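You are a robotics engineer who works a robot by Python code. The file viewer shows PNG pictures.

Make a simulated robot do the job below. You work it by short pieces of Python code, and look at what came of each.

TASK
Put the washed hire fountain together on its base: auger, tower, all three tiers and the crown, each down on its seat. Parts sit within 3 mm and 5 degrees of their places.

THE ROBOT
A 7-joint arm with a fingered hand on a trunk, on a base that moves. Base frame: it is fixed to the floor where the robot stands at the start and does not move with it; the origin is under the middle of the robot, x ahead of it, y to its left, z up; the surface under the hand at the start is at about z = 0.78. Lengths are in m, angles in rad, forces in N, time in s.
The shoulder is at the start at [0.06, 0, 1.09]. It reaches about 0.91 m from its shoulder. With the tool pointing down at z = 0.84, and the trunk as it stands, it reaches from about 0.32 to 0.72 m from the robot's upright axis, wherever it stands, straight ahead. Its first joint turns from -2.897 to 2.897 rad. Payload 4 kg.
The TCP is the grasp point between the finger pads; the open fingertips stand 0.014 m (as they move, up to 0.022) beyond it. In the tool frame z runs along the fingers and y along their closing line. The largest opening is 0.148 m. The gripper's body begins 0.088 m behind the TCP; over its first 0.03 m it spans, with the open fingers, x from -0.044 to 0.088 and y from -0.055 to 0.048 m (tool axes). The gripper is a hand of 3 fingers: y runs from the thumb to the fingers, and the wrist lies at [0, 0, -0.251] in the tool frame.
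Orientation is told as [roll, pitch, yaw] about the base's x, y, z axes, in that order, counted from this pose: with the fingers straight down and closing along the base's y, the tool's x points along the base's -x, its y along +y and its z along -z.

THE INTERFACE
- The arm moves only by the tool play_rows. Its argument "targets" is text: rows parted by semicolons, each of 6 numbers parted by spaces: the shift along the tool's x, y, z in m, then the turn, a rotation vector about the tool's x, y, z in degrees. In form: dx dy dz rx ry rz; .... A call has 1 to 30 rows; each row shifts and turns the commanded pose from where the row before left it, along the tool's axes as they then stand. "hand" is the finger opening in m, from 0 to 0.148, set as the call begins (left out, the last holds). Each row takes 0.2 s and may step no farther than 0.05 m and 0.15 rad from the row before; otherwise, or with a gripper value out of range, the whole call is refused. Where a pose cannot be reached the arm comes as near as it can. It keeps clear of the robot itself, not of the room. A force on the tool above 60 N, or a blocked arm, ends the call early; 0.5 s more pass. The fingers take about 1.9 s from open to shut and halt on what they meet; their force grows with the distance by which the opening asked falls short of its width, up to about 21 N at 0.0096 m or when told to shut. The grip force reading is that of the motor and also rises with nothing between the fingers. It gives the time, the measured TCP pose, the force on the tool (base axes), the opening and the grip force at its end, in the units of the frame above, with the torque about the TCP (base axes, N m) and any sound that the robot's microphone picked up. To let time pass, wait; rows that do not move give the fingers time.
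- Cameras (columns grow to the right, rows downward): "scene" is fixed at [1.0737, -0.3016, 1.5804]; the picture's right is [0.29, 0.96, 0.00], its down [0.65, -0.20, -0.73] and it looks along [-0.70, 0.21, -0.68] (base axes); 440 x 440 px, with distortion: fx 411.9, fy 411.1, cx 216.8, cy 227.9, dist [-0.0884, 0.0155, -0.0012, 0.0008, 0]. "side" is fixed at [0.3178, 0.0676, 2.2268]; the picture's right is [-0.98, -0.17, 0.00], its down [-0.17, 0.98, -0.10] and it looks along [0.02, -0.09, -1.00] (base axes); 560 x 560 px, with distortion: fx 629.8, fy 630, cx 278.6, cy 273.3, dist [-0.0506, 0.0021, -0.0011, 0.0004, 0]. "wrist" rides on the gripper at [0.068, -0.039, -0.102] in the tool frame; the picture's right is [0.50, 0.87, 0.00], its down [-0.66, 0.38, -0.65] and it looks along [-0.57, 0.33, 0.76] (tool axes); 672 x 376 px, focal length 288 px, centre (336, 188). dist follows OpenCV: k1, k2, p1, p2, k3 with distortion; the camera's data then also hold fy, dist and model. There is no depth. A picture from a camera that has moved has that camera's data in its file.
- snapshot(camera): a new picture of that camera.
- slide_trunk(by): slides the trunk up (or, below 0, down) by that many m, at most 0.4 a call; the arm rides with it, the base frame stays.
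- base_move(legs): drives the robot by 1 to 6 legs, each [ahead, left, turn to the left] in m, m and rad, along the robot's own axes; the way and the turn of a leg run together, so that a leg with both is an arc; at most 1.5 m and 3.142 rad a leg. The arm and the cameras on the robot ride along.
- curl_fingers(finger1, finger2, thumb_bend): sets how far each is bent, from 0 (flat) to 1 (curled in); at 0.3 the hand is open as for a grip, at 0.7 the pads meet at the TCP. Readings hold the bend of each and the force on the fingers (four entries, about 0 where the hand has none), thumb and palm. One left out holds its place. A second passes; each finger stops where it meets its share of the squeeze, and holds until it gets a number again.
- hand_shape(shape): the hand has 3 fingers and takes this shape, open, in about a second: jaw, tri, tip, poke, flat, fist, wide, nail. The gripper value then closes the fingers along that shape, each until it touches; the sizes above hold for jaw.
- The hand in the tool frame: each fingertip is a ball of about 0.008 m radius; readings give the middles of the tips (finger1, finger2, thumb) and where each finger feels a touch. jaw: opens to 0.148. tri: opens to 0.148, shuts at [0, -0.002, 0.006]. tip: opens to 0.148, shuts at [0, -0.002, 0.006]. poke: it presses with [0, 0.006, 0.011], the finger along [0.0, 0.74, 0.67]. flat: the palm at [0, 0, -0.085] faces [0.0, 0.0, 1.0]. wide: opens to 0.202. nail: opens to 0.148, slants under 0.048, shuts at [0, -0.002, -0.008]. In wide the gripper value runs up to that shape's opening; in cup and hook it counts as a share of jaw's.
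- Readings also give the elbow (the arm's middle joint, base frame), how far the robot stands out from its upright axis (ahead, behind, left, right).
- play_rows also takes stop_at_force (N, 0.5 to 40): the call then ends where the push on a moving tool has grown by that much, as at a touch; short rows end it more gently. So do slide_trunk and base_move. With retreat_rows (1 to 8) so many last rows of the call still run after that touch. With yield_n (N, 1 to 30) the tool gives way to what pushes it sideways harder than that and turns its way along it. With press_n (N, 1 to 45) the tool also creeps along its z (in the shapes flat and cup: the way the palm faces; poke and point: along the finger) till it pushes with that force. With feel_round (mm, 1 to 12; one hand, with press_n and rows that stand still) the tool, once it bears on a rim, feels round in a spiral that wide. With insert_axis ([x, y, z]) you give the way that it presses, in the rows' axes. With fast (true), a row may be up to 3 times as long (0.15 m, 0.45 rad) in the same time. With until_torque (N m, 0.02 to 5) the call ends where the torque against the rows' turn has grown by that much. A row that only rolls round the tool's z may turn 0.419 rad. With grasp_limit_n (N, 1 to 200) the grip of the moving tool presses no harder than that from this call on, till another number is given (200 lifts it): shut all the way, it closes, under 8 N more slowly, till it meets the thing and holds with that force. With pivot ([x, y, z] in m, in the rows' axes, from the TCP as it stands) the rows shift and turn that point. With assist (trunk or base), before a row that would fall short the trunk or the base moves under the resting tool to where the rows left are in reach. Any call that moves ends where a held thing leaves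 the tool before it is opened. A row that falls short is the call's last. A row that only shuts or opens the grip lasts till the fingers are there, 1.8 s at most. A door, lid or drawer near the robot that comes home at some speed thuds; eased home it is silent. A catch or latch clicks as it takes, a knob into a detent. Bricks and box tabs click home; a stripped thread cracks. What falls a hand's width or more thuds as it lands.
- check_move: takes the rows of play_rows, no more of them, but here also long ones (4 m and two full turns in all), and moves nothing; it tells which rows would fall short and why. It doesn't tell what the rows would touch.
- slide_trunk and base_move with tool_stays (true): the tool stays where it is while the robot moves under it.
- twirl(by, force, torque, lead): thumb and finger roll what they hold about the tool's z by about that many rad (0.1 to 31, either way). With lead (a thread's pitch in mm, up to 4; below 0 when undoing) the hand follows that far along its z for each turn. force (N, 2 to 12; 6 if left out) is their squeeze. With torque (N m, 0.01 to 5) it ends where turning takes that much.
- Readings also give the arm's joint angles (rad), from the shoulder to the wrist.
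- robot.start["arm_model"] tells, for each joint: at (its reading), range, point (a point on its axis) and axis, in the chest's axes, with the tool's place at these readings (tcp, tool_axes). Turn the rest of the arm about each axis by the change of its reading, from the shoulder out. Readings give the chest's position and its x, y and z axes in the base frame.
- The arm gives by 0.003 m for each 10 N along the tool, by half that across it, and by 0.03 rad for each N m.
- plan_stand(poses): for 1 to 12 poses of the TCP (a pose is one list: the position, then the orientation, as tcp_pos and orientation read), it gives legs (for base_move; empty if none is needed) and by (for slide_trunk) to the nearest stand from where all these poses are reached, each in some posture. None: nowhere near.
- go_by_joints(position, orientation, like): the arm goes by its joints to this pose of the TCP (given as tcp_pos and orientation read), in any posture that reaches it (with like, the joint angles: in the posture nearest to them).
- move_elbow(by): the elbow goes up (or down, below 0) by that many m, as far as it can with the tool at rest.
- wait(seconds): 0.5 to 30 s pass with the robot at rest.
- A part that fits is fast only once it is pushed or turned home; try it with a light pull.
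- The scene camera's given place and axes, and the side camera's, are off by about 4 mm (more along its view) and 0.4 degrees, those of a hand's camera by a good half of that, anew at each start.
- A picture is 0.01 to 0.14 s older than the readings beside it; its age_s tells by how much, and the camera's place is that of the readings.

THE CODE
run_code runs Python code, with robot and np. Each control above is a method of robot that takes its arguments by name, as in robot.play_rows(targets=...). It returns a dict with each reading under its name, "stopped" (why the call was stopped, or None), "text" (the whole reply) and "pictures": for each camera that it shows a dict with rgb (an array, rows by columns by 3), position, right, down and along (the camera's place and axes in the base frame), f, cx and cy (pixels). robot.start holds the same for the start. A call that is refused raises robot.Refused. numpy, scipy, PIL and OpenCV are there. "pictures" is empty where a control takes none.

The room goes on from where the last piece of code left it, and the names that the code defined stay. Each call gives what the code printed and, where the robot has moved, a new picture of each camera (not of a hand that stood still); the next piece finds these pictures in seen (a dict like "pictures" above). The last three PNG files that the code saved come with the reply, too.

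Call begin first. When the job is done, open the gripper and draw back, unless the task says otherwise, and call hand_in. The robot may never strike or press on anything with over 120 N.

Request:
begin()

```text
The code runs in /workdir/runs/start0.
clock: 0.0
tcp_pos: [0.2472, -0.2093, 1.0864]
orientation: [0.0, -0.001, 0.0]
force: [0.5, -1.3, -0.5]
moment: [0.03, -0.01, -0.03]
finger_gap: 0.1479
gripper_force: 0.1
shape: jaw
bend: [0.3, 0.3, 0.3]
finger forces: [0.1, 0.1, 0.0, 0.0, 0.1, 0.0]
fingertips: [[0.0707, 0.0402, 0.0055], [-0.0706, 0.0411, 0.0062], [0.0003, -0.0819, 0.0069]]
joint angles: [0.49, -0.213, -0.298, 2.166, -0.068, 1.182, -2.328]
elbow: [0.0213, 0.0087, 1.4275]
trunk travel left (down, up): [-0.525, 0.065]
robot x, y, heading: [0.0016, 0.0017, -0.002]
stands out: [0.33, 0.285, 0.307, 0.3]
chest position: [-0.0003, 0.0005, 1.0886]
chest axes: [[1.0, 0.0, 0.0], [0.0, 1.0, 0.0], [0.0, 0.0, 1.0]]
at 0 s; pictures: scene, wrist, side
```

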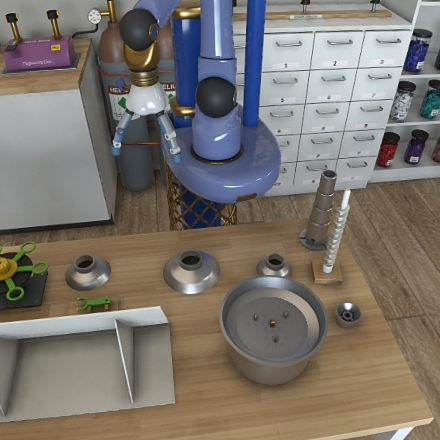

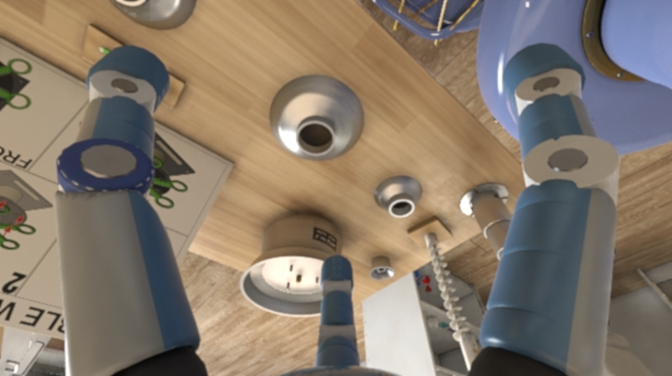

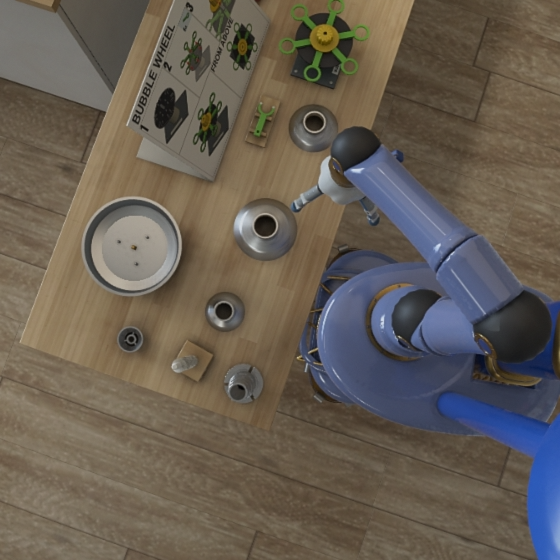

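```python
import numpy as np, cv2, json
from PIL import Image
st=robot.start
print(st.keys())
for k,v in st.items():
    if k not in('pictures','text'): print(k,v)
for c,p in st['pictures'].items():
    print(c,{k:(v if k!='rgb' else v.shape) for k,v in p.items()})
def crop(p,x0,y0,x1,y1,s,name):
    im=p['rgb'][y0:y1,x0:x1]
    im=cv2.resize(im,None,fx=s,fy=s,interpolation=cv2.INTER_CUBIC)
    Image.fromarray(im).save(name)
crop(st['pictures']['scene'],150,150,400,400,4,'a.png')
crop(st['pictures']['side'],60,170,320,430,4,'b.png')
crop(st['pictures']['wrist'],220,50,560,376,3,'c.png')
```

```text
dict_keys(['stopped', 'text', 'clock', 'tcp_pos', 'orientation', 'force', 'moment', 'finger_gap', 'gripper_force', 'shape', 'bend', 'finger forces', 'fingertips', 'joint angles', 'elbow', 'trunk travel left (down, up)', 'robot x, y, heading', 'stands out', 'chest position', 'chest axes', 'pictures', 'arm_model'])
stopped None
clock 0.0
tcp_pos [0.2472, -0.2093, 1.0864]
orientation [0.0, -0.001, 0.0]
force [0.5, -1.3, -0.5]
moment [0.03, -0.01, -0.03]
finger_gap 0.1479
gripper_force 0.1
shape jaw
bend [0.3, 0.3, 0.3]
finger forces [0.1, 0.1, 0.0, 0.0, 0.1, 0.0]
fingertips [[0.0707, 0.0402, 0.0055], [-0.0706, 0.0411, 0.0062], [0.0003, -0.0819, 0.0069]]
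joint angles [0.49, -0.213, -0.298, 2.166, -0.068, 1.182, -2.328]
elbow [0.0213, 0.0087, 1.4275]
trunk travel left (down, up) [-0.525, 0.065]
robot x, y, heading [0.0016, 0.0017, -0.002]
stands out [0.33, 0.285, 0.307, 0.3]
chest position [-0.0003, 0.0005, 1.0886]
chest axes [[1.0, 0.0, 0.0], [0.0, 1.0, 0.0], [0.0, 0.0, 1.0]]
arm_model {'at': [0.49044, -0.2138, -0.29915, 2.16595, -0.06772, 1.18089, -2.32844], 'range': [[-2.86234, 2.86234], [-1.46608, 2.05949], [-2.56563, 2.56563], [0.03491, 2.56563], [-2.86234, 2.86234], [-2.00713, 2.00713], [-3.00197, 3.00197]], 'point': [[0.06, 0.0, -0.1617], [0.06, 0.0, 0.0002], [0.0411, 0.0101, 0.0989], [0.0221, 0.008, 0.3365], [0.1, -0.069, 0.3309], [0.2478, -0.2088, 0.2473], [0.2477, -0.2088, 0.1773]], 'axis': [[0.0, 0.0, -1.0], [0.4711, 0.8821, 0.0], [-0.1871, 0.0999, 0.9773], [0.7042, 0.7072, 0.0625], [0.672, -0.6356, -0.3801], [0.6871, 0.7265, 0.0], [0.0, 0.0, -1.0]], 'slides': [False, False, False, False, False, False, False], 'tcp': [0.2477, -0.2088, -0.0034], 'tool_axes': [[-1.0, -0.0001, 0.0], [-0.0001, 1.0, 0.0], [0.0, 0.0, -1.0]]}
scene {'position': array([ 1.0737, -0.3016,  1.5804]), 'right': array([0.2899, 0.9571, 0.    ]), 'down': array([ 0.6504, -0.197 , -0.7336]), 'along': array([-0.7021,  0.2127, -0.6795]), 'f': 411.9, 'cx': 216.8, 'cy': 227.9, 'fy': 411.1, 'dist': array([-0.0884,  0.0155, -0.0012,  0.0008,  0.    ]), 'model': 'radial', 'age_s': 0.067, 'rgb': (440, 440, 3)}
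wrist {'position': array([ 0.1797, -0.2496,  1.1876]), 'right': array([-0.5004,  0.8658,  0.    ]), 'down': array([0.655 , 0.3785, 0.654 ]), 'along': array([ 0.5662,  0.3272, -0.7565]), 'f': 288.5, 'cx': 336.0, 'cy': 188.0, 'age_s': 0.048, 'rgb': (376, 672, 3)}
side {'position': array([0.3178, 0.0676, 2.2268]), 'right': array([-0.9847, -0.1742,  0.    ]), 'down': array([-0.1734,  0.9802, -0.0956]), 'along': array([ 0.0166, -0.0941, -0.9954]), 'f': 629.8, 'cx': 278.6, 'cy': 273.3, 'fy': 630.0, 'dist': array([-0.0506,  0.0021, -0.0011,  0.0004,  0.    ]), 'model': 'radial', 'age_s': 0.065, 'rgb': (560, 560, 3)}
at 0 s; pictures: a.png, b.png, c.png
```

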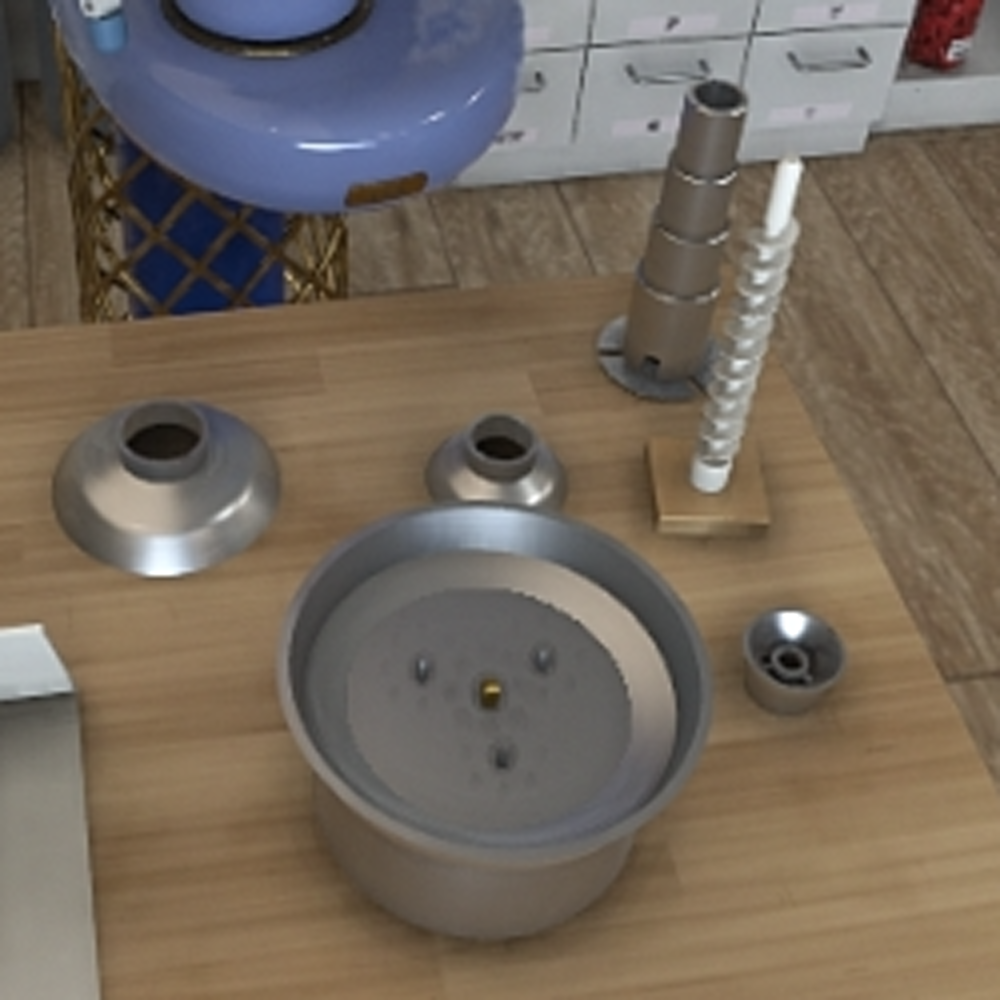

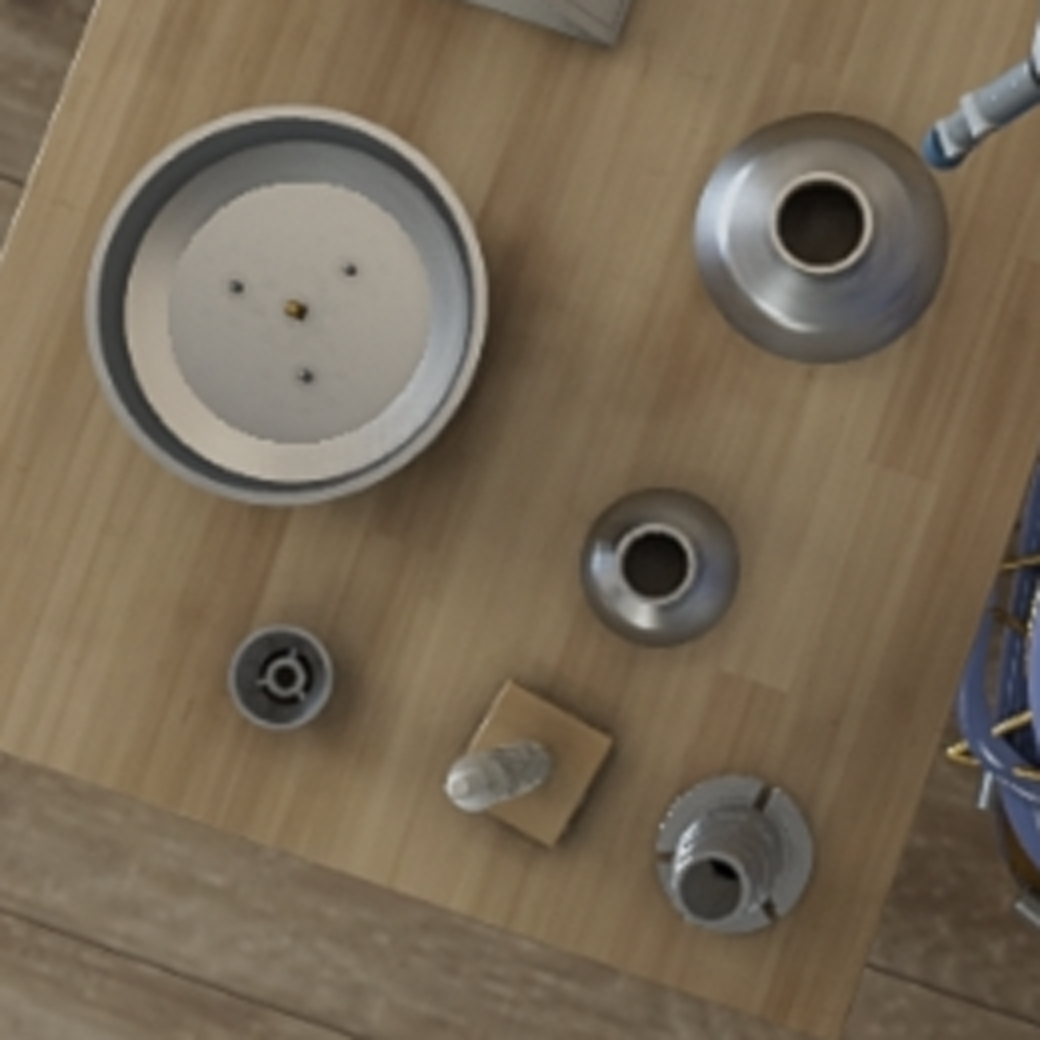

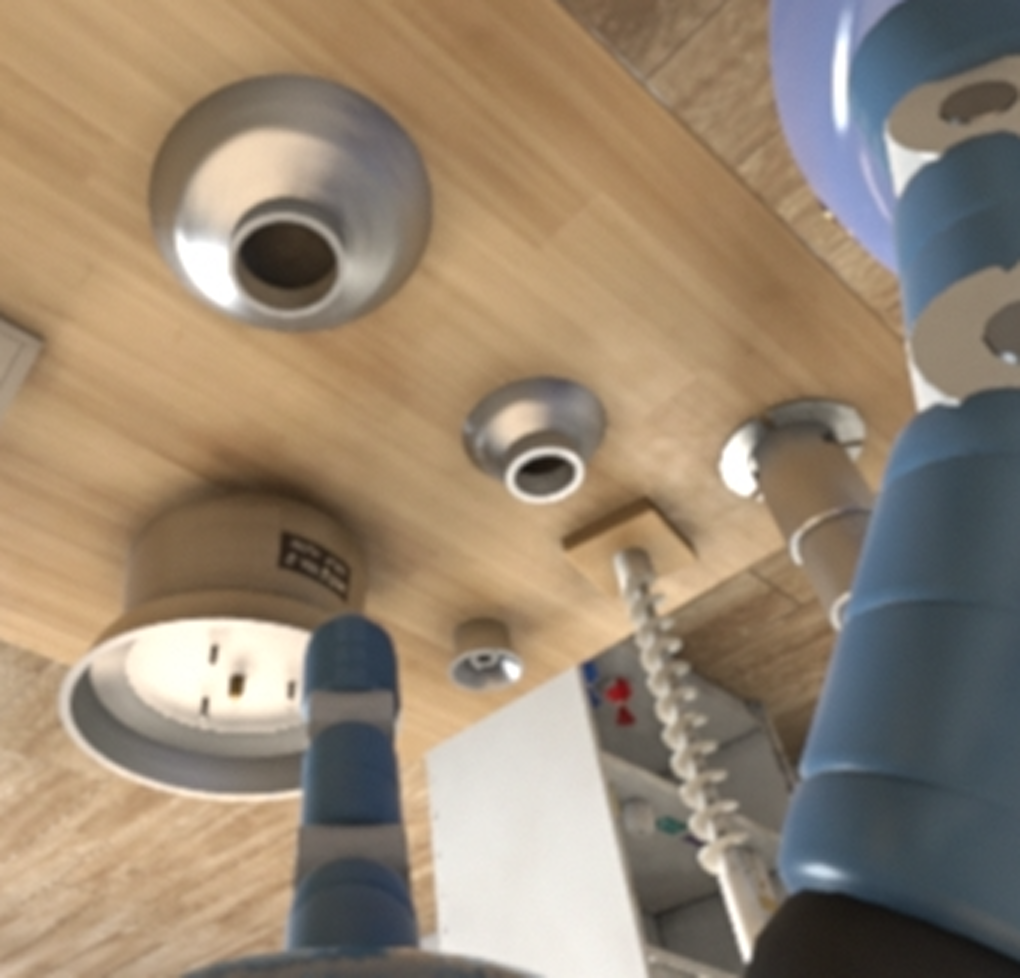

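```python
from scipy.spatial.transform import Rotation as Rot
from scipy.optimize import least_squares
np.set_printoptions(precision=4,suppress=True,linewidth=150)
def camR(p): return np.array([p['right'],p['down'],p['along']],float)
def camK(p): return np.array([[p['f'],0,p['cx']],[0,p.get('fy',p['f']),p['cy']],[0,0,1.]])
def camD(p): return np.array(p.get('dist',np.zeros(5)),float)
def proj(p,X):
    X=np.atleast_2d(np.array(X,float)); Y=(X-p['position'])@camR(p).T
    x=Y[:,0]/Y[:,2]; y=Y[:,1]/Y[:,2]
    k1,k2,p1,p2,k3=camD(p); r2=x*x+y*y; c=1+k1*r2+k2*r2**2+k3*r2**3
    xd=x*c+2*p1*x*y+p2*(r2+2*x*x); yd=y*c+p1*(r2+2*y*y)+2*p2*x*y
    return np.c_[p['f']*xd+p['cx'],p.get('fy',p['f'])*yd+p['cy']]
def ray(p,uv):
    n=cv2.undistortPoints(np.array([[uv]],float),camK(p),camD(p))[0,0]
    d=camR(p).T@np.array([n[0],n[1],1.]); return np.array(p['position'],float),d/np.linalg.norm(d)
def onz(p,uv,z):
    o,d=ray(p,uv); return o+d*(z-o[2])/d[2]
def tri(obs):
    A=np.zeros((3,3));b=np.zeros(3)
    for p,uv in obs:
        o,d=ray(p,uv);M=np.eye(3)-np.outer(d,d);A+=M;b+=M@o
    X=np.linalg.solve(A,b)
    return X,[np.round(proj(p,X)[0]-uv,1) for p,uv in obs]
S0=st['pictures']
def a(u,v): return (S0['scene'],np.array([150+(u+.5)/4-.5,150+(v+.5)/4-.5]))
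def b(u,v): return (S0['side'],np.array([60+(u+.5)/4-.5,170+(v+.5)/4-.5]))
def c(u,v): return (S0['wrist'],np.array([220+(u+.5)/3-.5,50+(v+.5)/3-.5]))
print('peg top',tri([a(490,686),b(294,310),c(236,689)]))
print('pinA',tri([a(423,660),b(350,269)]))
print('pinB',tri([a(544,652),b(305,377)]))
print('pinC',tri([a(502,750),b(235,287)]))
print('big top',tri([a(163,430),b(821,222),c(286,262)]))
print('small top',tri([a(501,437),b(655,562),c(544,474)]))
print('crown top',tri([a(794,648),b(281,677),c(487,668)]))
print('tower top',tri([a(717,98),b(709,887)]))
print('auger top',tri([a(791,160),b(462,787)]))
print('auger bot',tri([a(709,482),c(630,560)]))
print('block corners',tri([a(657,518),b(462,767)]),tri([a(646,440),b(511,680),c(647,508)]),tri([a(770,515),b(551,846)]))
print('bowl rim centre',tri([a(497,675),b(287,305)]))
```

```text
peg top (array([ 0.6542, -0.0599,  0.8821]), [array([-0.6,  2.2]), array([2.4, 0.8]), array([0.1, 2.5])])
pinA (array([ 0.6315, -0.0866,  0.8925]), [array([ 0., -0.]), array([0., 0.])])
pinB (array([ 0.6442, -0.0256,  0.8911]), [array([ 0.2, -0. ]), array([ 0.1, -0.1])])
pinC (array([ 0.6909, -0.0673,  0.8902]), [array([0.5, 0. ]), array([ 0.3, -0.3])])
big top (array([ 0.385 , -0.1651,  0.8291]), [array([-1.3,  1.4]), array([2.3, 0.9]), array([0.5, 3.8])])
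small top (array([0.4435, 0.039 , 0.8185]), [array([-1. ,  1.6]), array([2.1, 1.1]), array([0. , 2.7])])
crown top (array([0.6389, 0.1393, 0.811 ]), [array([-0.7,  2. ]), array([2.3, 1.2]), array([-0.1,  2.2])])
tower top (array([0.3775, 0.1903, 1.0075]), [array([-0.1, -0. ]), array([-0.1,  0.2])])
auger top (array([0.496 , 0.1608, 1.0543]), [array([-0.2, -0. ]), array([-0.1,  0.2])])
auger bot (array([0.4944, 0.1649, 0.792 ]), [array([-0.7,  0.7]), array([1.1, 0.7])])
block corners (array([0.5235, 0.1456, 0.7968]), [array([11.2,  0.6]), array([ 7.8, -9.5])]) (array([0.4769, 0.1267, 0.8082]), [array([-0.5,  5.4]), array([16.8,  7.7]), array([-11. ,  13.4])]) (array([0.49  , 0.2164, 0.7409]), [array([-3. , -0.4]), array([-2.4,  2.5])])
bowl rim centre (array([ 0.6583, -0.0597,  0.9051]), [array([-0.4, -0.1]), array([-0.2,  0.3])])
at 0 s; pictures: none, as the robot has not moved
```

```python
R0=np.diag([-1.,1,-1])
def o2R(o): return Rot.from_euler('xyz',o).as_matrix()@R0
def R2o(R): return Rot.from_matrix(R@R0.T).as_euler('xyz')
last=st
def pose(r=None):
    r=r or last
    return np.array(r['tcp_pos'],float),o2R(r['orientation'])
def show(r,keys=('tcp_pos','orientation','force','moment','finger_gap','gripper_force')):
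    print(' | '.join(f"{k}={r.get(k)}" for k in keys),'| stopped=',r['stopped'])
for uv in [(20,343),(268,427),(415,0),(150,0)]:
    print(uv,onz(S0['side'],uv,0.777))
print('mid tier',tri([(S0['scene'],np.array([85.5,262.])),(S0['side'],np.array([314.5,122.]))]))
for bnd in [0,0.15,0.3,0.4,0.5,0.55,0.6,0.65,0.7,0.8,0.9,1.0,0.3]:
    r=robot.curl_fingers(thumb_bend=bnd); print(bnd,r['bend'],r['fingertips'][2])
last=r
print(r['text'])
```

```text
(20, 343) [0.9023 0.1942 0.777 ]
(268, 427) [0.3047 0.2795 0.777 ]
(415, 0) [ 0.1309 -0.7867  0.777 ]
(150, 0) [ 0.7679 -0.6741  0.777 ]
mid tier (array([ 0.3213, -0.4181,  0.8293]), [array([-1.2, -0.2]), array([-0.4,  1.2])])
0 [0.3, 0.3, 0.0] [0.0003, -0.1112, -0.0153]
0.15 [0.3, 0.3, 0.1] [-0.0001, -0.0985, -0.0038]
0.3 [0.3, 0.3, 0.3] [-0.0003, -0.0821, 0.0062]
0.4 [0.3, 0.3, 0.31] [0.0002, -0.081, 0.0045]
0.5 [0.3, 0.3, 0.37] [0.0005, -0.0528, 0.0083]
0.55 [0.3, 0.3, 0.55] [0.0006, -0.0336, 0.005]
0.6 [0.3, 0.3, 0.6] [0.0006, -0.0262, 0.0046]
0.65 [0.3, 0.3, 0.65] [-0.0002, -0.0172, 0.0066]
0.7 [0.3, 0.3, 0.7] [0.0004, -0.0087, 0.0058]
0.8 [0.3, 0.3, 0.81] [-0.0001, 0.0088, -0.0051]
0.9 [0.3, 0.3, 0.95] [-0.0004, 0.0221, -0.0209]
1.0 [0.3, 0.3, 1.0] [-0.0003, 0.0267, -0.0399]
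0.3 [0.3, 0.3, 0.62] [-0.0002, -0.0271, 0.0074]
clock: 14.2
tcp_pos: [0.2472, -0.2093, 1.0864]
orientation: [0.0, -0.001, 0.0]
force: [-0.2, 0.0, 0.5]
mean force: [0.09, -0.25, 0.04]
moment: [-0.01, -0.03, 0.0]
finger_gap: 0.0828
gripper_force: 0.0
shape: fingers
bend: [0.3, 0.3, 0.62]
finger forces: [0.0, 0.1, 0.0, 0.1, 0.1, 0.1]
fingertips: [[0.0707, 0.0402, 0.0055], [-0.0706, 0.0411, 0.0062], [-0.0002, -0.0271, 0.0074]]
joint angles: [0.49, -0.213, -0.298, 2.166, -0.068, 1.182, -2.328]
elbow: [0.0213, 0.0087, 1.4275]
trunk travel left (down, up): [-0.525, 0.065]
robot x, y, heading: [0.0016, 0.0017, -0.002]
stands out: [0.33, 0.285, 0.307, 0.274]
chest position: [-0.0003, 0.0005, 1.0886]
chest axes: [[1.0, 0.0, 0.0], [0.0, 1.0, 0.0], [0.0, 0.0, 1.0]]
at 14 s; pictures: scene, wrist, side
```

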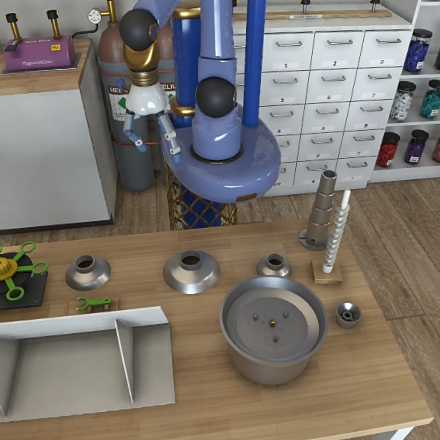

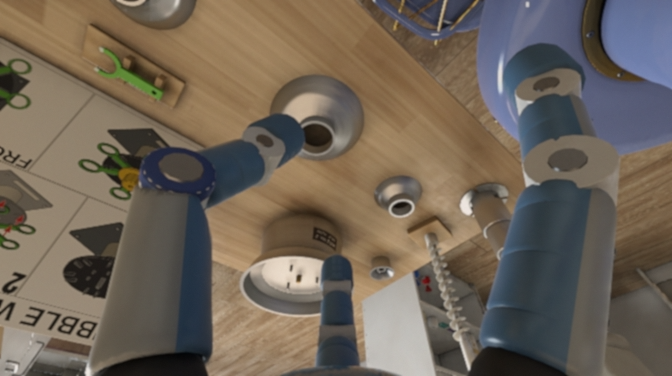

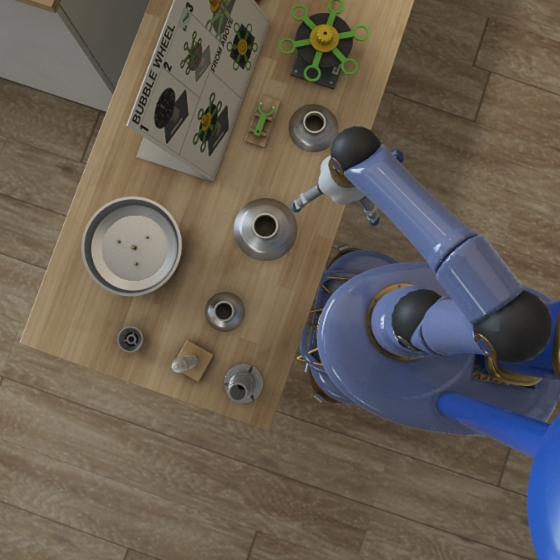

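```python
from scipy.spatial.transform import Slerp
def rows_between(p0,R_0,p1,R_1,step=0.04,astep=0.12,n=None):
    dv=Rot.from_matrix(R_0.T@R_1).as_rotvec()
    if n is None: n=int(max(1,np.ceil(np.linalg.norm(p1-p0)/step),np.ceil(np.linalg.norm(dv)/astep)))
    rows=[];Rc=R_0.copy();dR=Rot.from_rotvec(dv/n).as_matrix()
    for i in range(n):
        rows.append(np.r_[Rc.T@(p1-p0)/n,np.degrees(dv/n)]);Rc=Rc@dR
    return rows
def fmt(rows): return '; '.join(' '.join(f'{x:.6f}' for x in r) for r in rows)
LOG=[]
def upd(r):
    global last
    last=r
    if r.get('pictures'): LOG.append(r)
    return r
def play(rows,**kw):
    r=None
    for i in range(0,len(rows),30):
        r=upd(robot.play_rows(targets=fmt(rows[i:i+30]),**kw))
        if r['stopped']: print('STOPPED',r['stopped']);break
    return r
def goto(p=None,R=None,step=0.04,astep=0.12,n=None,**kw):
    p0,R_0=pose()
    p=p0 if p is None else np.array(p,float); R=R_0 if R is None else R
    return play(rows_between(p0,R_0,p,R,step,astep,n),**kw)
def check(wps):
    p0,R_0=pose();rows=[]
    for p,R in wps:
        p=np.array(p,float);rows+=rows_between(p0,R_0,p,R,n=1);p0,R_0=p,R
    r=robot.check_move(targets=fmt(rows));print(r['text'] if isinstance(r,dict) else r)
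def Rz(d): return Rot.from_euler('z',d,degrees=True).as_matrix()
def Ry(d): return Rot.from_euler('y',d,degrees=True).as_matrix()
def Rx(d): return Rot.from_euler('x',d,degrees=True).as_matrix()
def save(p,name,s=2,box=None):
    im=p['rgb']
    if box: im=im[box[1]:box[3],box[0]:box[2]]
    Image.fromarray(cv2.resize(im,None,fx=s,fy=s,interpolation=cv2.INTER_CUBIC)).save(name)
upd(robot.hand_shape(shape='wide'));show(last)
upd(robot.slide_trunk(by=0.06));show(last)
check([([0.40,-0.17,1.10],R0),([0.40,-0.17,0.92],R0)])
goto([0.40,-0.16,1.10],R0);show(last)
goto([0.40,-0.16,0.93],R0);show(last)
print(last['text'])
save(last['pictures']['wrist'],'a.png',2)
save(last['pictures']['scene'],'b.png',4,(90,100,290,310))
```

```text
tcp_pos=[0.2472, -0.2093, 1.0864] | orientation=[0.0, -0.001, 0.0] | force=[-0.2, -0.2, 0.5] | moment=[0.0, 0.0, 0.01] | finger_gap=0.1936 | gripper_force=0.0 | stopped= None
tcp_pos=[0.247, -0.209, 1.1454] | orientation=[0.0, -0.001, 0.0] | force=[0.0, 0.0, -0.3] | moment=[0.0, 0.03, 0.01] | finger_gap=0.2019 | gripper_force=0.0 | stopped= None
every row is in reach
fingertips at the last pose, as now bent (base frame): [[0.306, -0.115, 0.933], [0.496, -0.115, 0.933], [0.401, -0.279, 0.935]]
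tcp_pos=[0.4012, -0.1587, 1.1004] | orientation=[0.0, 0.002, 0.0] | force=[-0.5, -0.4, -0.6] | moment=[0.0, 0.0, -0.02] | finger_gap=0.202 | gripper_force=0.0 | stopped= None
tcp_pos=[0.3993, -0.1605, 0.9302] | orientation=[0.0, 0.001, 0.0] | force=[-0.1, 0.5, -0.6] | moment=[-0.01, 0.01, 0.02] | finger_gap=0.202 | gripper_force=0.1 | stopped= None
clock: 19.4
tcp_pos: [0.3993, -0.1605, 0.9302]
orientation: [0.0, 0.001, 0.0]
force: [-0.1, 0.5, -0.6]
moment: [-0.01, 0.01, 0.02]
finger_gap: 0.202
gripper_force: 0.1
shape: wide
bend: [0.05, 0.05, 0.0]
finger forces: [0.0, 0.0, 0.0, 0.0, 0.0, 0.1]
fingertips: [[0.0949, 0.0548, -0.0116], [-0.0947, 0.0556, -0.0118], [0.0003, -0.1089, -0.0139]]
joint angles: [0.367, 0.445, -0.089, 2.154, 0.073, 0.546, -2.08]
elbow: [0.2248, -0.0675, 1.4372]
joints allow a turn about the tool's z of: [6.109, -1.92]
trunk travel left (down, up): [-0.585, 0.005]
robot x, y, heading: [0.0016, 0.0017, -0.002]
stands out: [0.509, 0.285, 0.307, 0.281]
chest position: [0.0006, 0.001, 1.1503]
chest axes: [[1.0, 0.0, -0.0001], [0.0, 1.0, 0.0], [0.0001, 0.0, 1.0]]
Traceback (most recent call last):
  File "code4", line 45, in <module>
    save(last['pictures']['wrist'],'a.png',2)
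         ~~~~~~~~~~~~~~~~^^^^^^^^^
KeyError: 'wrist'
at 19 s; pictures: scene, wrist, side
```

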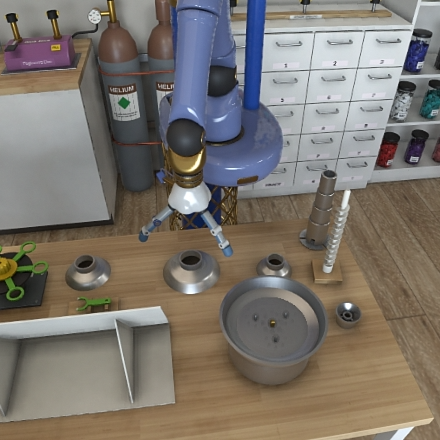

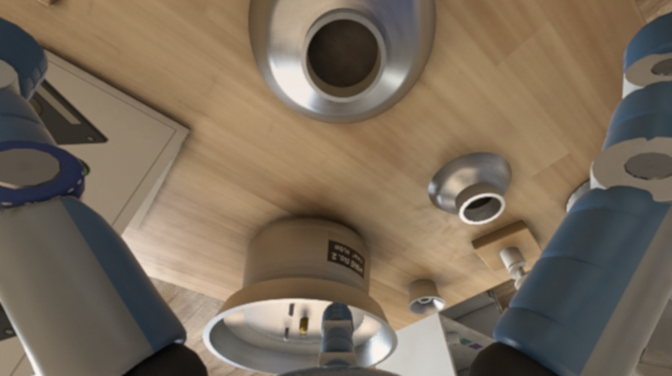

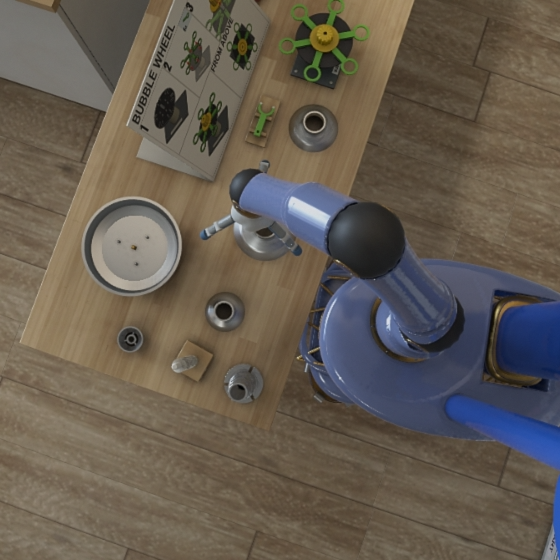

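```python
V={}
def snap(name,cam='wrist'):
    r=robot.snapshot(camera=cam)
    p=dict(r['pictures'][cam])
    try: p['tcp'],p['Rt']=pose(r)
    except Exception as e: p['tcp'],p['Rt']=pose()
    p['cam']=cam; V[name]=p
    return p
p=snap('w1');print({k:v for k,v in p.items() if k!='rgb'})
print(p['Rt'].T@(p['position']-p['tcp']), camR(p)@p['Rt'])
snap('s1','scene');snap('t1','side')
CAMP=np.array([0.068,-0.039,-0.102]); CAMR=camR(p)@p['Rt']
goto([0.36,-0.19,0.88],R0);show(last);snap('w2');snap('s2','scene')
goto([0.40,-0.16,1.0],R0)
check([([0.62,-0.08,0.99],R0)])
goto([0.61,-0.09,0.98],R0);show(last);snap('w3');snap('s3','scene');snap('t3','side')
save(V['w2'],'a.png',2);save(V['w3'],'b.png',2);save(V['s3'],'c.png',4,(150,140,350,340))
```

```text
{'position': array([ 0.3317, -0.2013,  1.0315]), 'right': array([-0.4992,  0.8664,  0.001 ]), 'down': array([0.6557, 0.3771, 0.654 ]), 'along': array([ 0.5664,  0.3272, -0.7565]), 'f': 288.5, 'cx': 336.0, 'cy': 188.0, 'age_s': 0.034, 'tcp': array([ 0.3993, -0.1605,  0.9302]), 'Rt': array([[-1.   ,  0.   , -0.001],
       [ 0.   ,  1.   ,  0.   ],
       [ 0.001,  0.   , -1.   ]]), 'cam': 'wrist'}
[ 0.0677 -0.0408 -0.1012] [[ 0.4992  0.8664 -0.0005]
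 [-0.655   0.3771 -0.6547]
 [-0.5672  0.3272  0.7559]]
tcp_pos=[0.3611, -0.1928, 0.8778] | orientation=[0.003, 0.001, 0.002] | force=[0.0, -0.4, 0.2] | moment=[0.0, -0.03, -0.02] | finger_gap=0.202 | gripper_force=0.1 | stopped= None
every row is in reach
fingertips at the last pose, as now bent (base frame): [[0.526, -0.024, 1.002], [0.716, -0.024, 1.002], [0.621, -0.188, 1.004]]
tcp_pos=[0.611, -0.0884, 0.9782] | orientation=[0.003, 0.001, -0.001] | force=[-0.8, -0.2, 0.5] | moment=[-0.02, -0.01, -0.02] | finger_gap=0.202 | gripper_force=0.1 | stopped= None
at 23 s; pictures: scene, wrist, side, a.png, b.png, c.png
```

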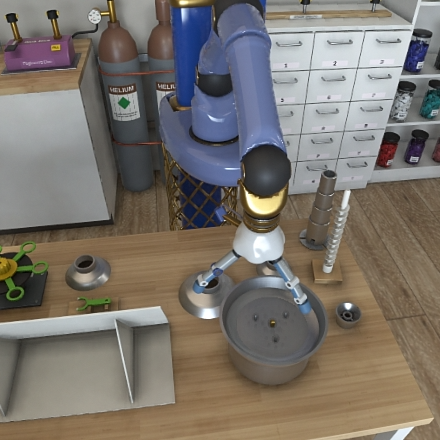

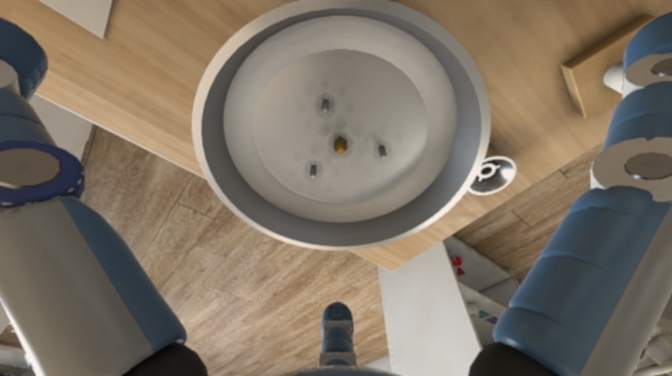

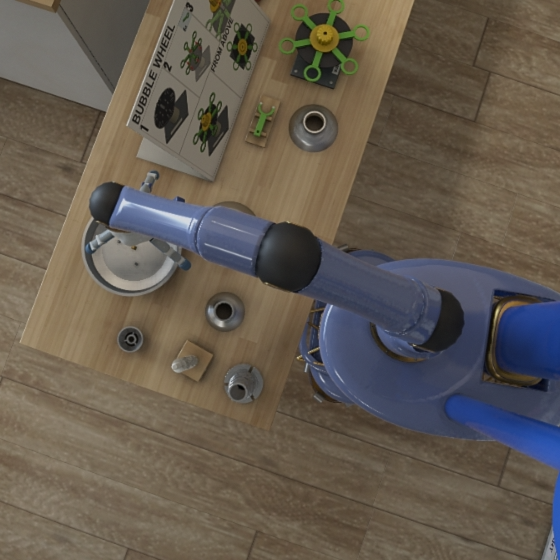

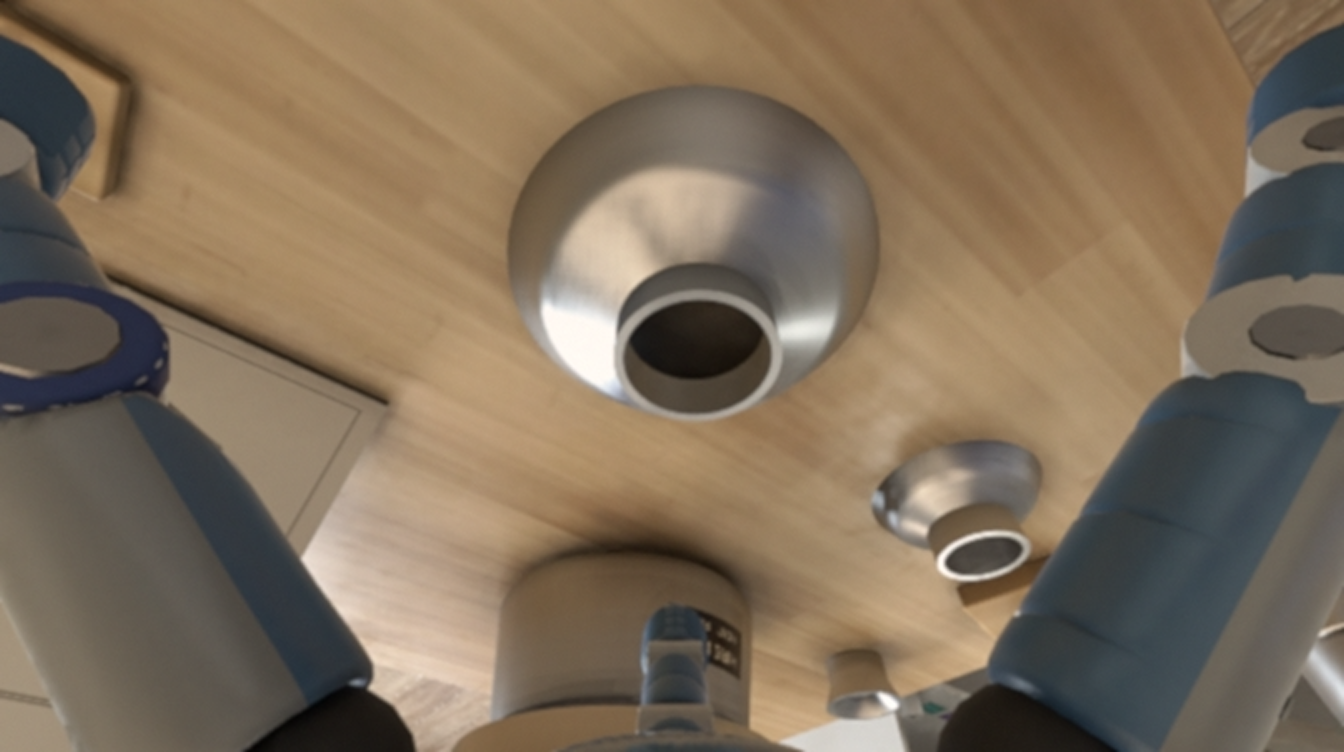

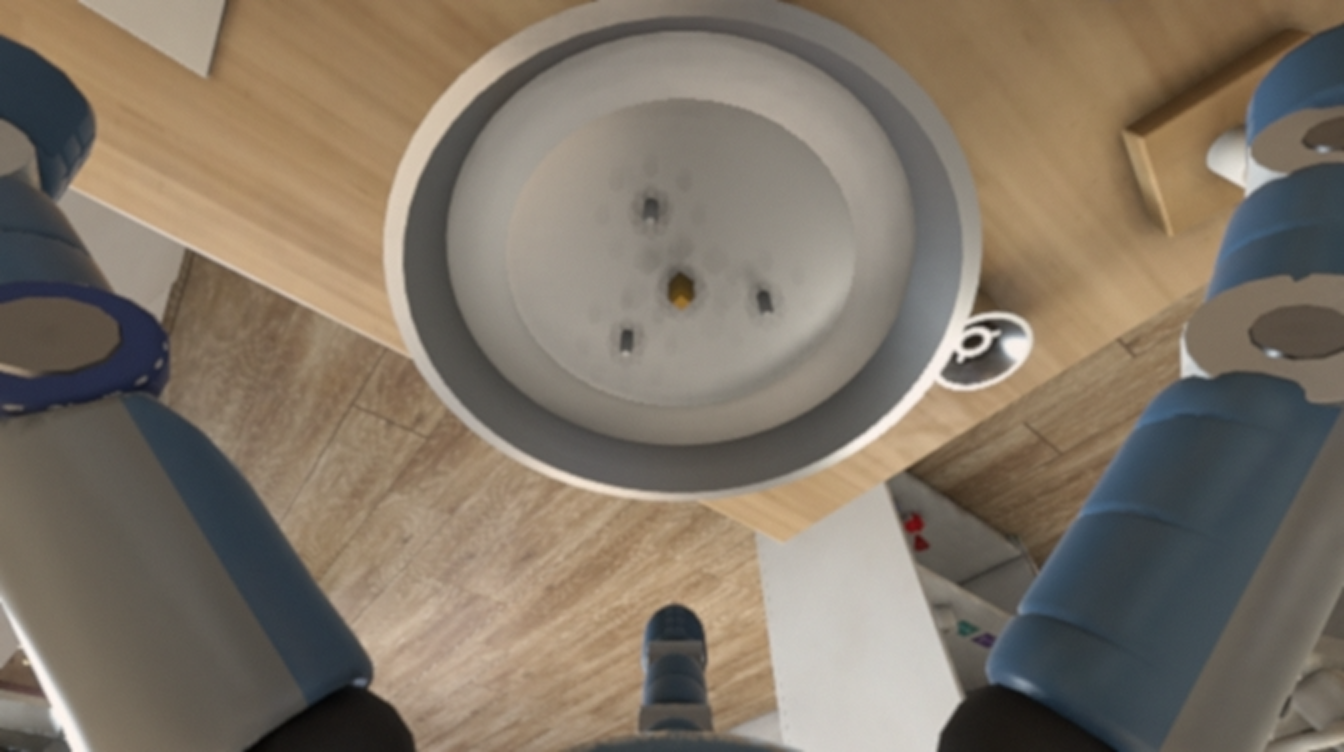

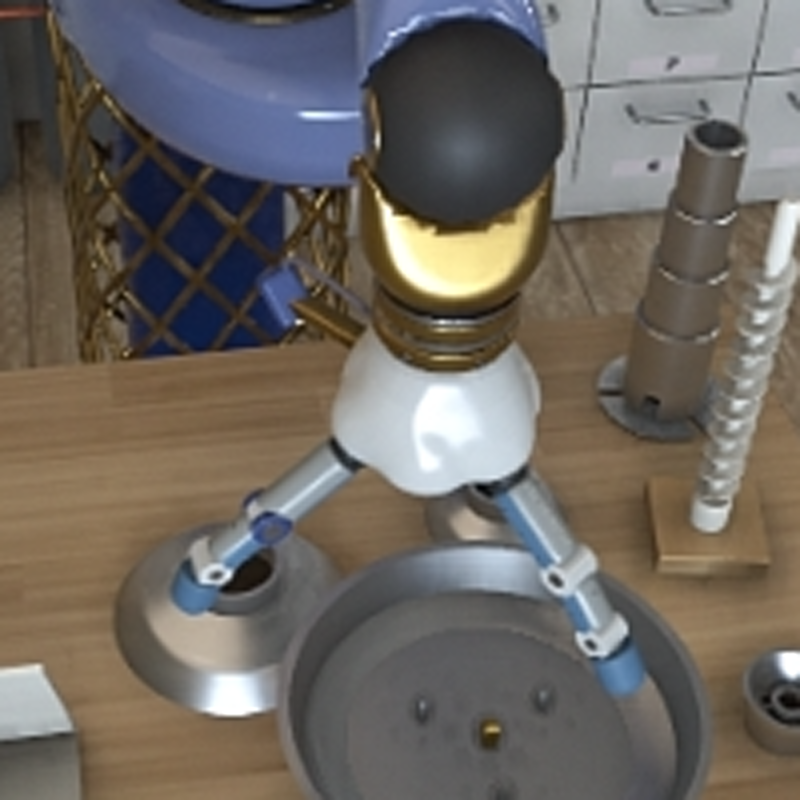

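```python
ims=[cv2.resize(V[k]['rgb'][150:380,60:380],None,fx=2,fy=2,interpolation=cv2.INTER_CUBIC) for k in('s1','s2','s3')]
ims.insert(0,cv2.resize(S0['scene']['rgb'][150:380,60:380],None,fx=2,fy=2,interpolation=cv2.INTER_CUBIC))
Image.fromarray(np.vstack([np.hstack(ims[:2]),np.hstack(ims[2:])])).save('a.png')
save(V['t3'],'b.png',4,(70,100,350,380))
print(last['text'])
print(onz(V['w2'],(349,177),0.829),onz(V['w1'],(343,54),0.829))
```

```text
clock: 23.3
tcp_pos: [0.611, -0.0884, 0.9782]
orientation: [0.003, 0.001, -0.001]
force: [-0.8, -0.2, 0.5]
moment: [-0.02, -0.01, -0.02]
finger_gap: 0.202
gripper_force: 0.1
shape: wide
bend: [0.05, 0.05, 0.0]
finger forces: [0.0, 0.1, 0.0, 0.1, 0.0, 0.0]
fingertips: [[0.0949, 0.0548, -0.0116], [-0.0947, 0.0556, -0.0118], [0.0003, -0.1089, -0.0139]]
joint angles: [0.138, 0.778, -0.037, 1.332, 0.031, 1.035, -1.751]
elbow: [0.3172, -0.0364, 1.3628]
joints allow a turn about the tool's z of: [5.236, -1.745]
trunk travel left (down, up): [-0.585, 0.005]
robot x, y, heading: [0.0016, 0.0017, -0.002]
stands out: [0.72, 0.285, 0.307, 0.261]
chest position: [0.0006, 0.0008, 1.1505]
chest axes: [[1.0, 0.0, 0.0001], [0.0, 1.0, 0.0001], [-0.0001, -0.0001, 1.0]]
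[ 0.3934 -0.1625  0.829 ] [ 0.3794 -0.1682  0.829 ]
at 23 s; pictures: a.png, b.png
```

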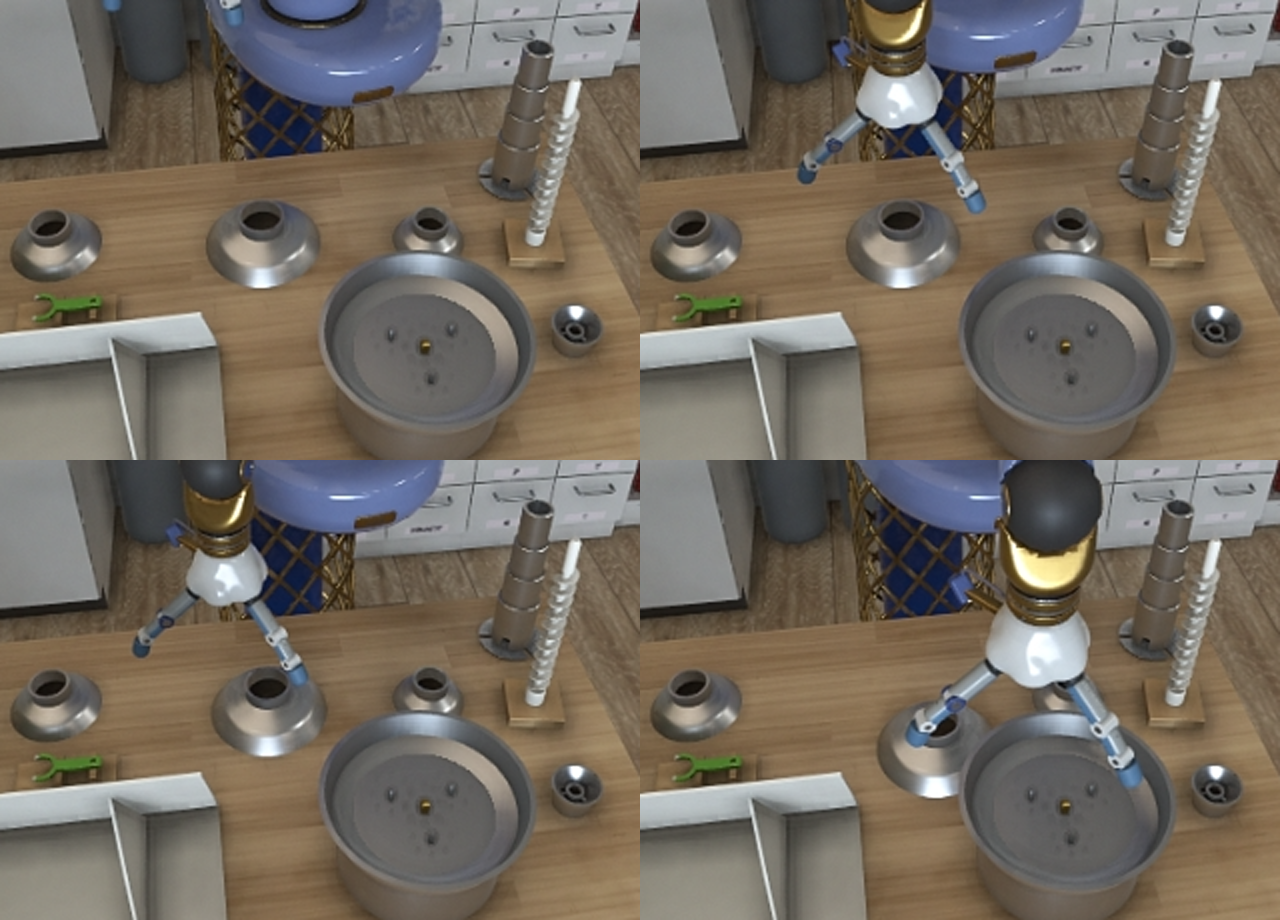

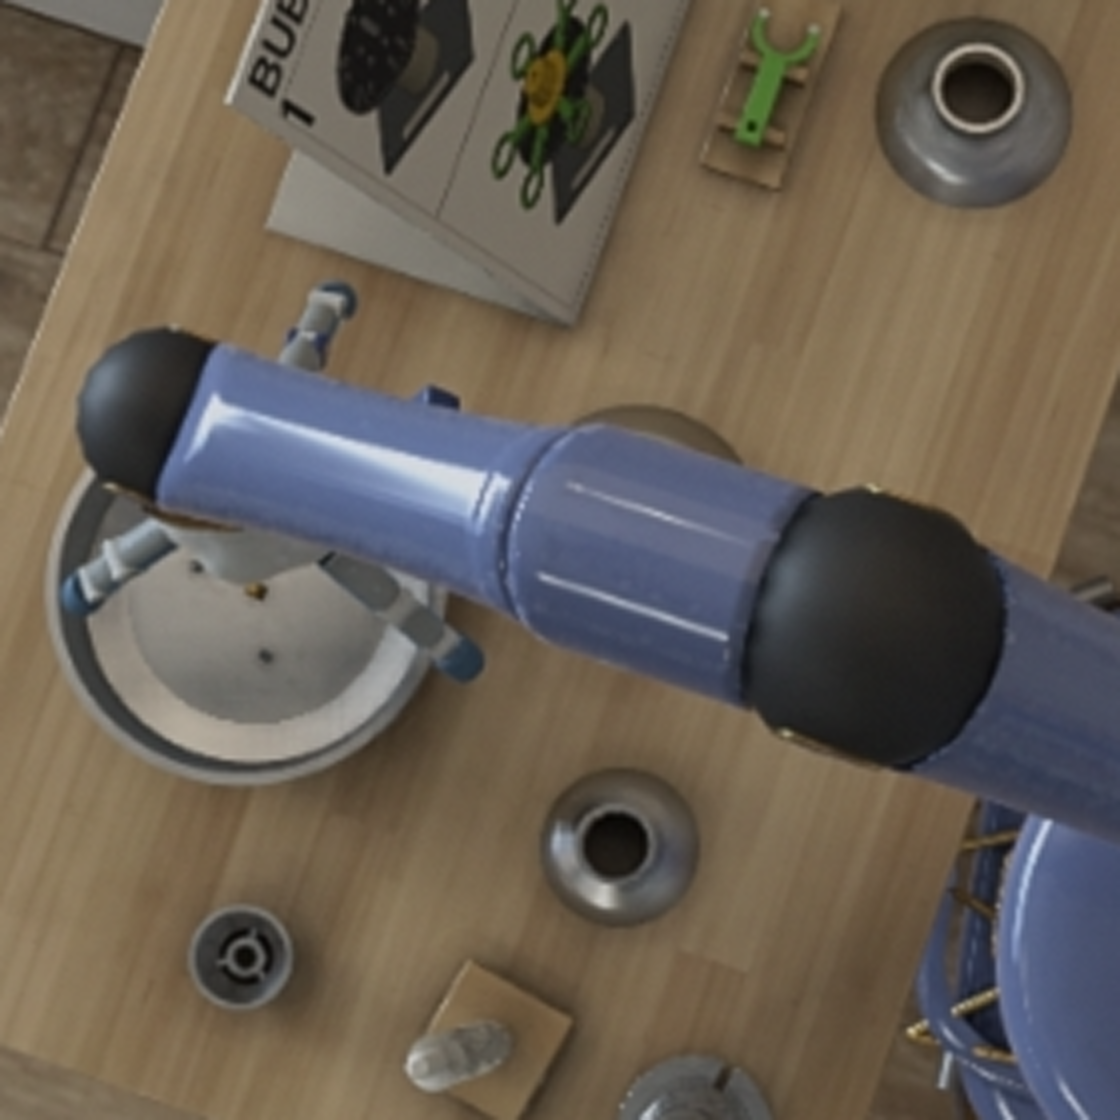

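```python
snap('s4','scene');r=robot.wait(seconds=3);print(r['text']);snap('s5','scene')
goto([0.58,-0.09,1.10],R0);snap('s6','scene');snap('w4')
ims=[cv2.resize(V[k]['rgb'][150:380,60:380],None,fx=2,fy=2,interpolation=cv2.INTER_CUBIC) for k in('s3','s4','s5','s6')]
Image.fromarray(np.vstack([np.hstack(ims[:2]),np.hstack(ims[2:])])).save('a.png')
```

```text
clock: 26.3
tcp_pos: [0.6106, -0.0887, 0.9783]
orientation: [-0.001, -0.003, -0.002]
force: [-0.5, -0.3, -0.2]
mean force: [-0.07, -0.08, -0.04]
moment: [-0.03, 0.02, -0.02]
finger_gap: 0.202
gripper_force: 0.1
shape: wide
bend: [0.05, 0.05, 0.0]
finger forces: [0.0, 0.0, 0.0, 0.1, 0.0, 0.0]
fingertips: [[0.0949, 0.0548, -0.0116], [-0.0947, 0.0556, -0.0118], [0.0003, -0.1089, -0.0139]]
joint angles: [0.14, 0.773, -0.037, 1.34, 0.033, 1.026, -1.752]
elbow: [0.3212, -0.0366, 1.3653]
trunk travel left (down, up): [-0.585, 0.005]
robot x, y, heading: [0.0016, 0.0017, -0.002]
stands out: [0.719, 0.285, 0.307, 0.261]
chest position: [0.0007, 0.0009, 1.1505]
chest axes: [[1.0, 0.0, -0.0001], [0.0, 1.0, 0.0], [0.0001, 0.0, 1.0]]
at 27 s; pictures: scene, wrist, side, a.png
```

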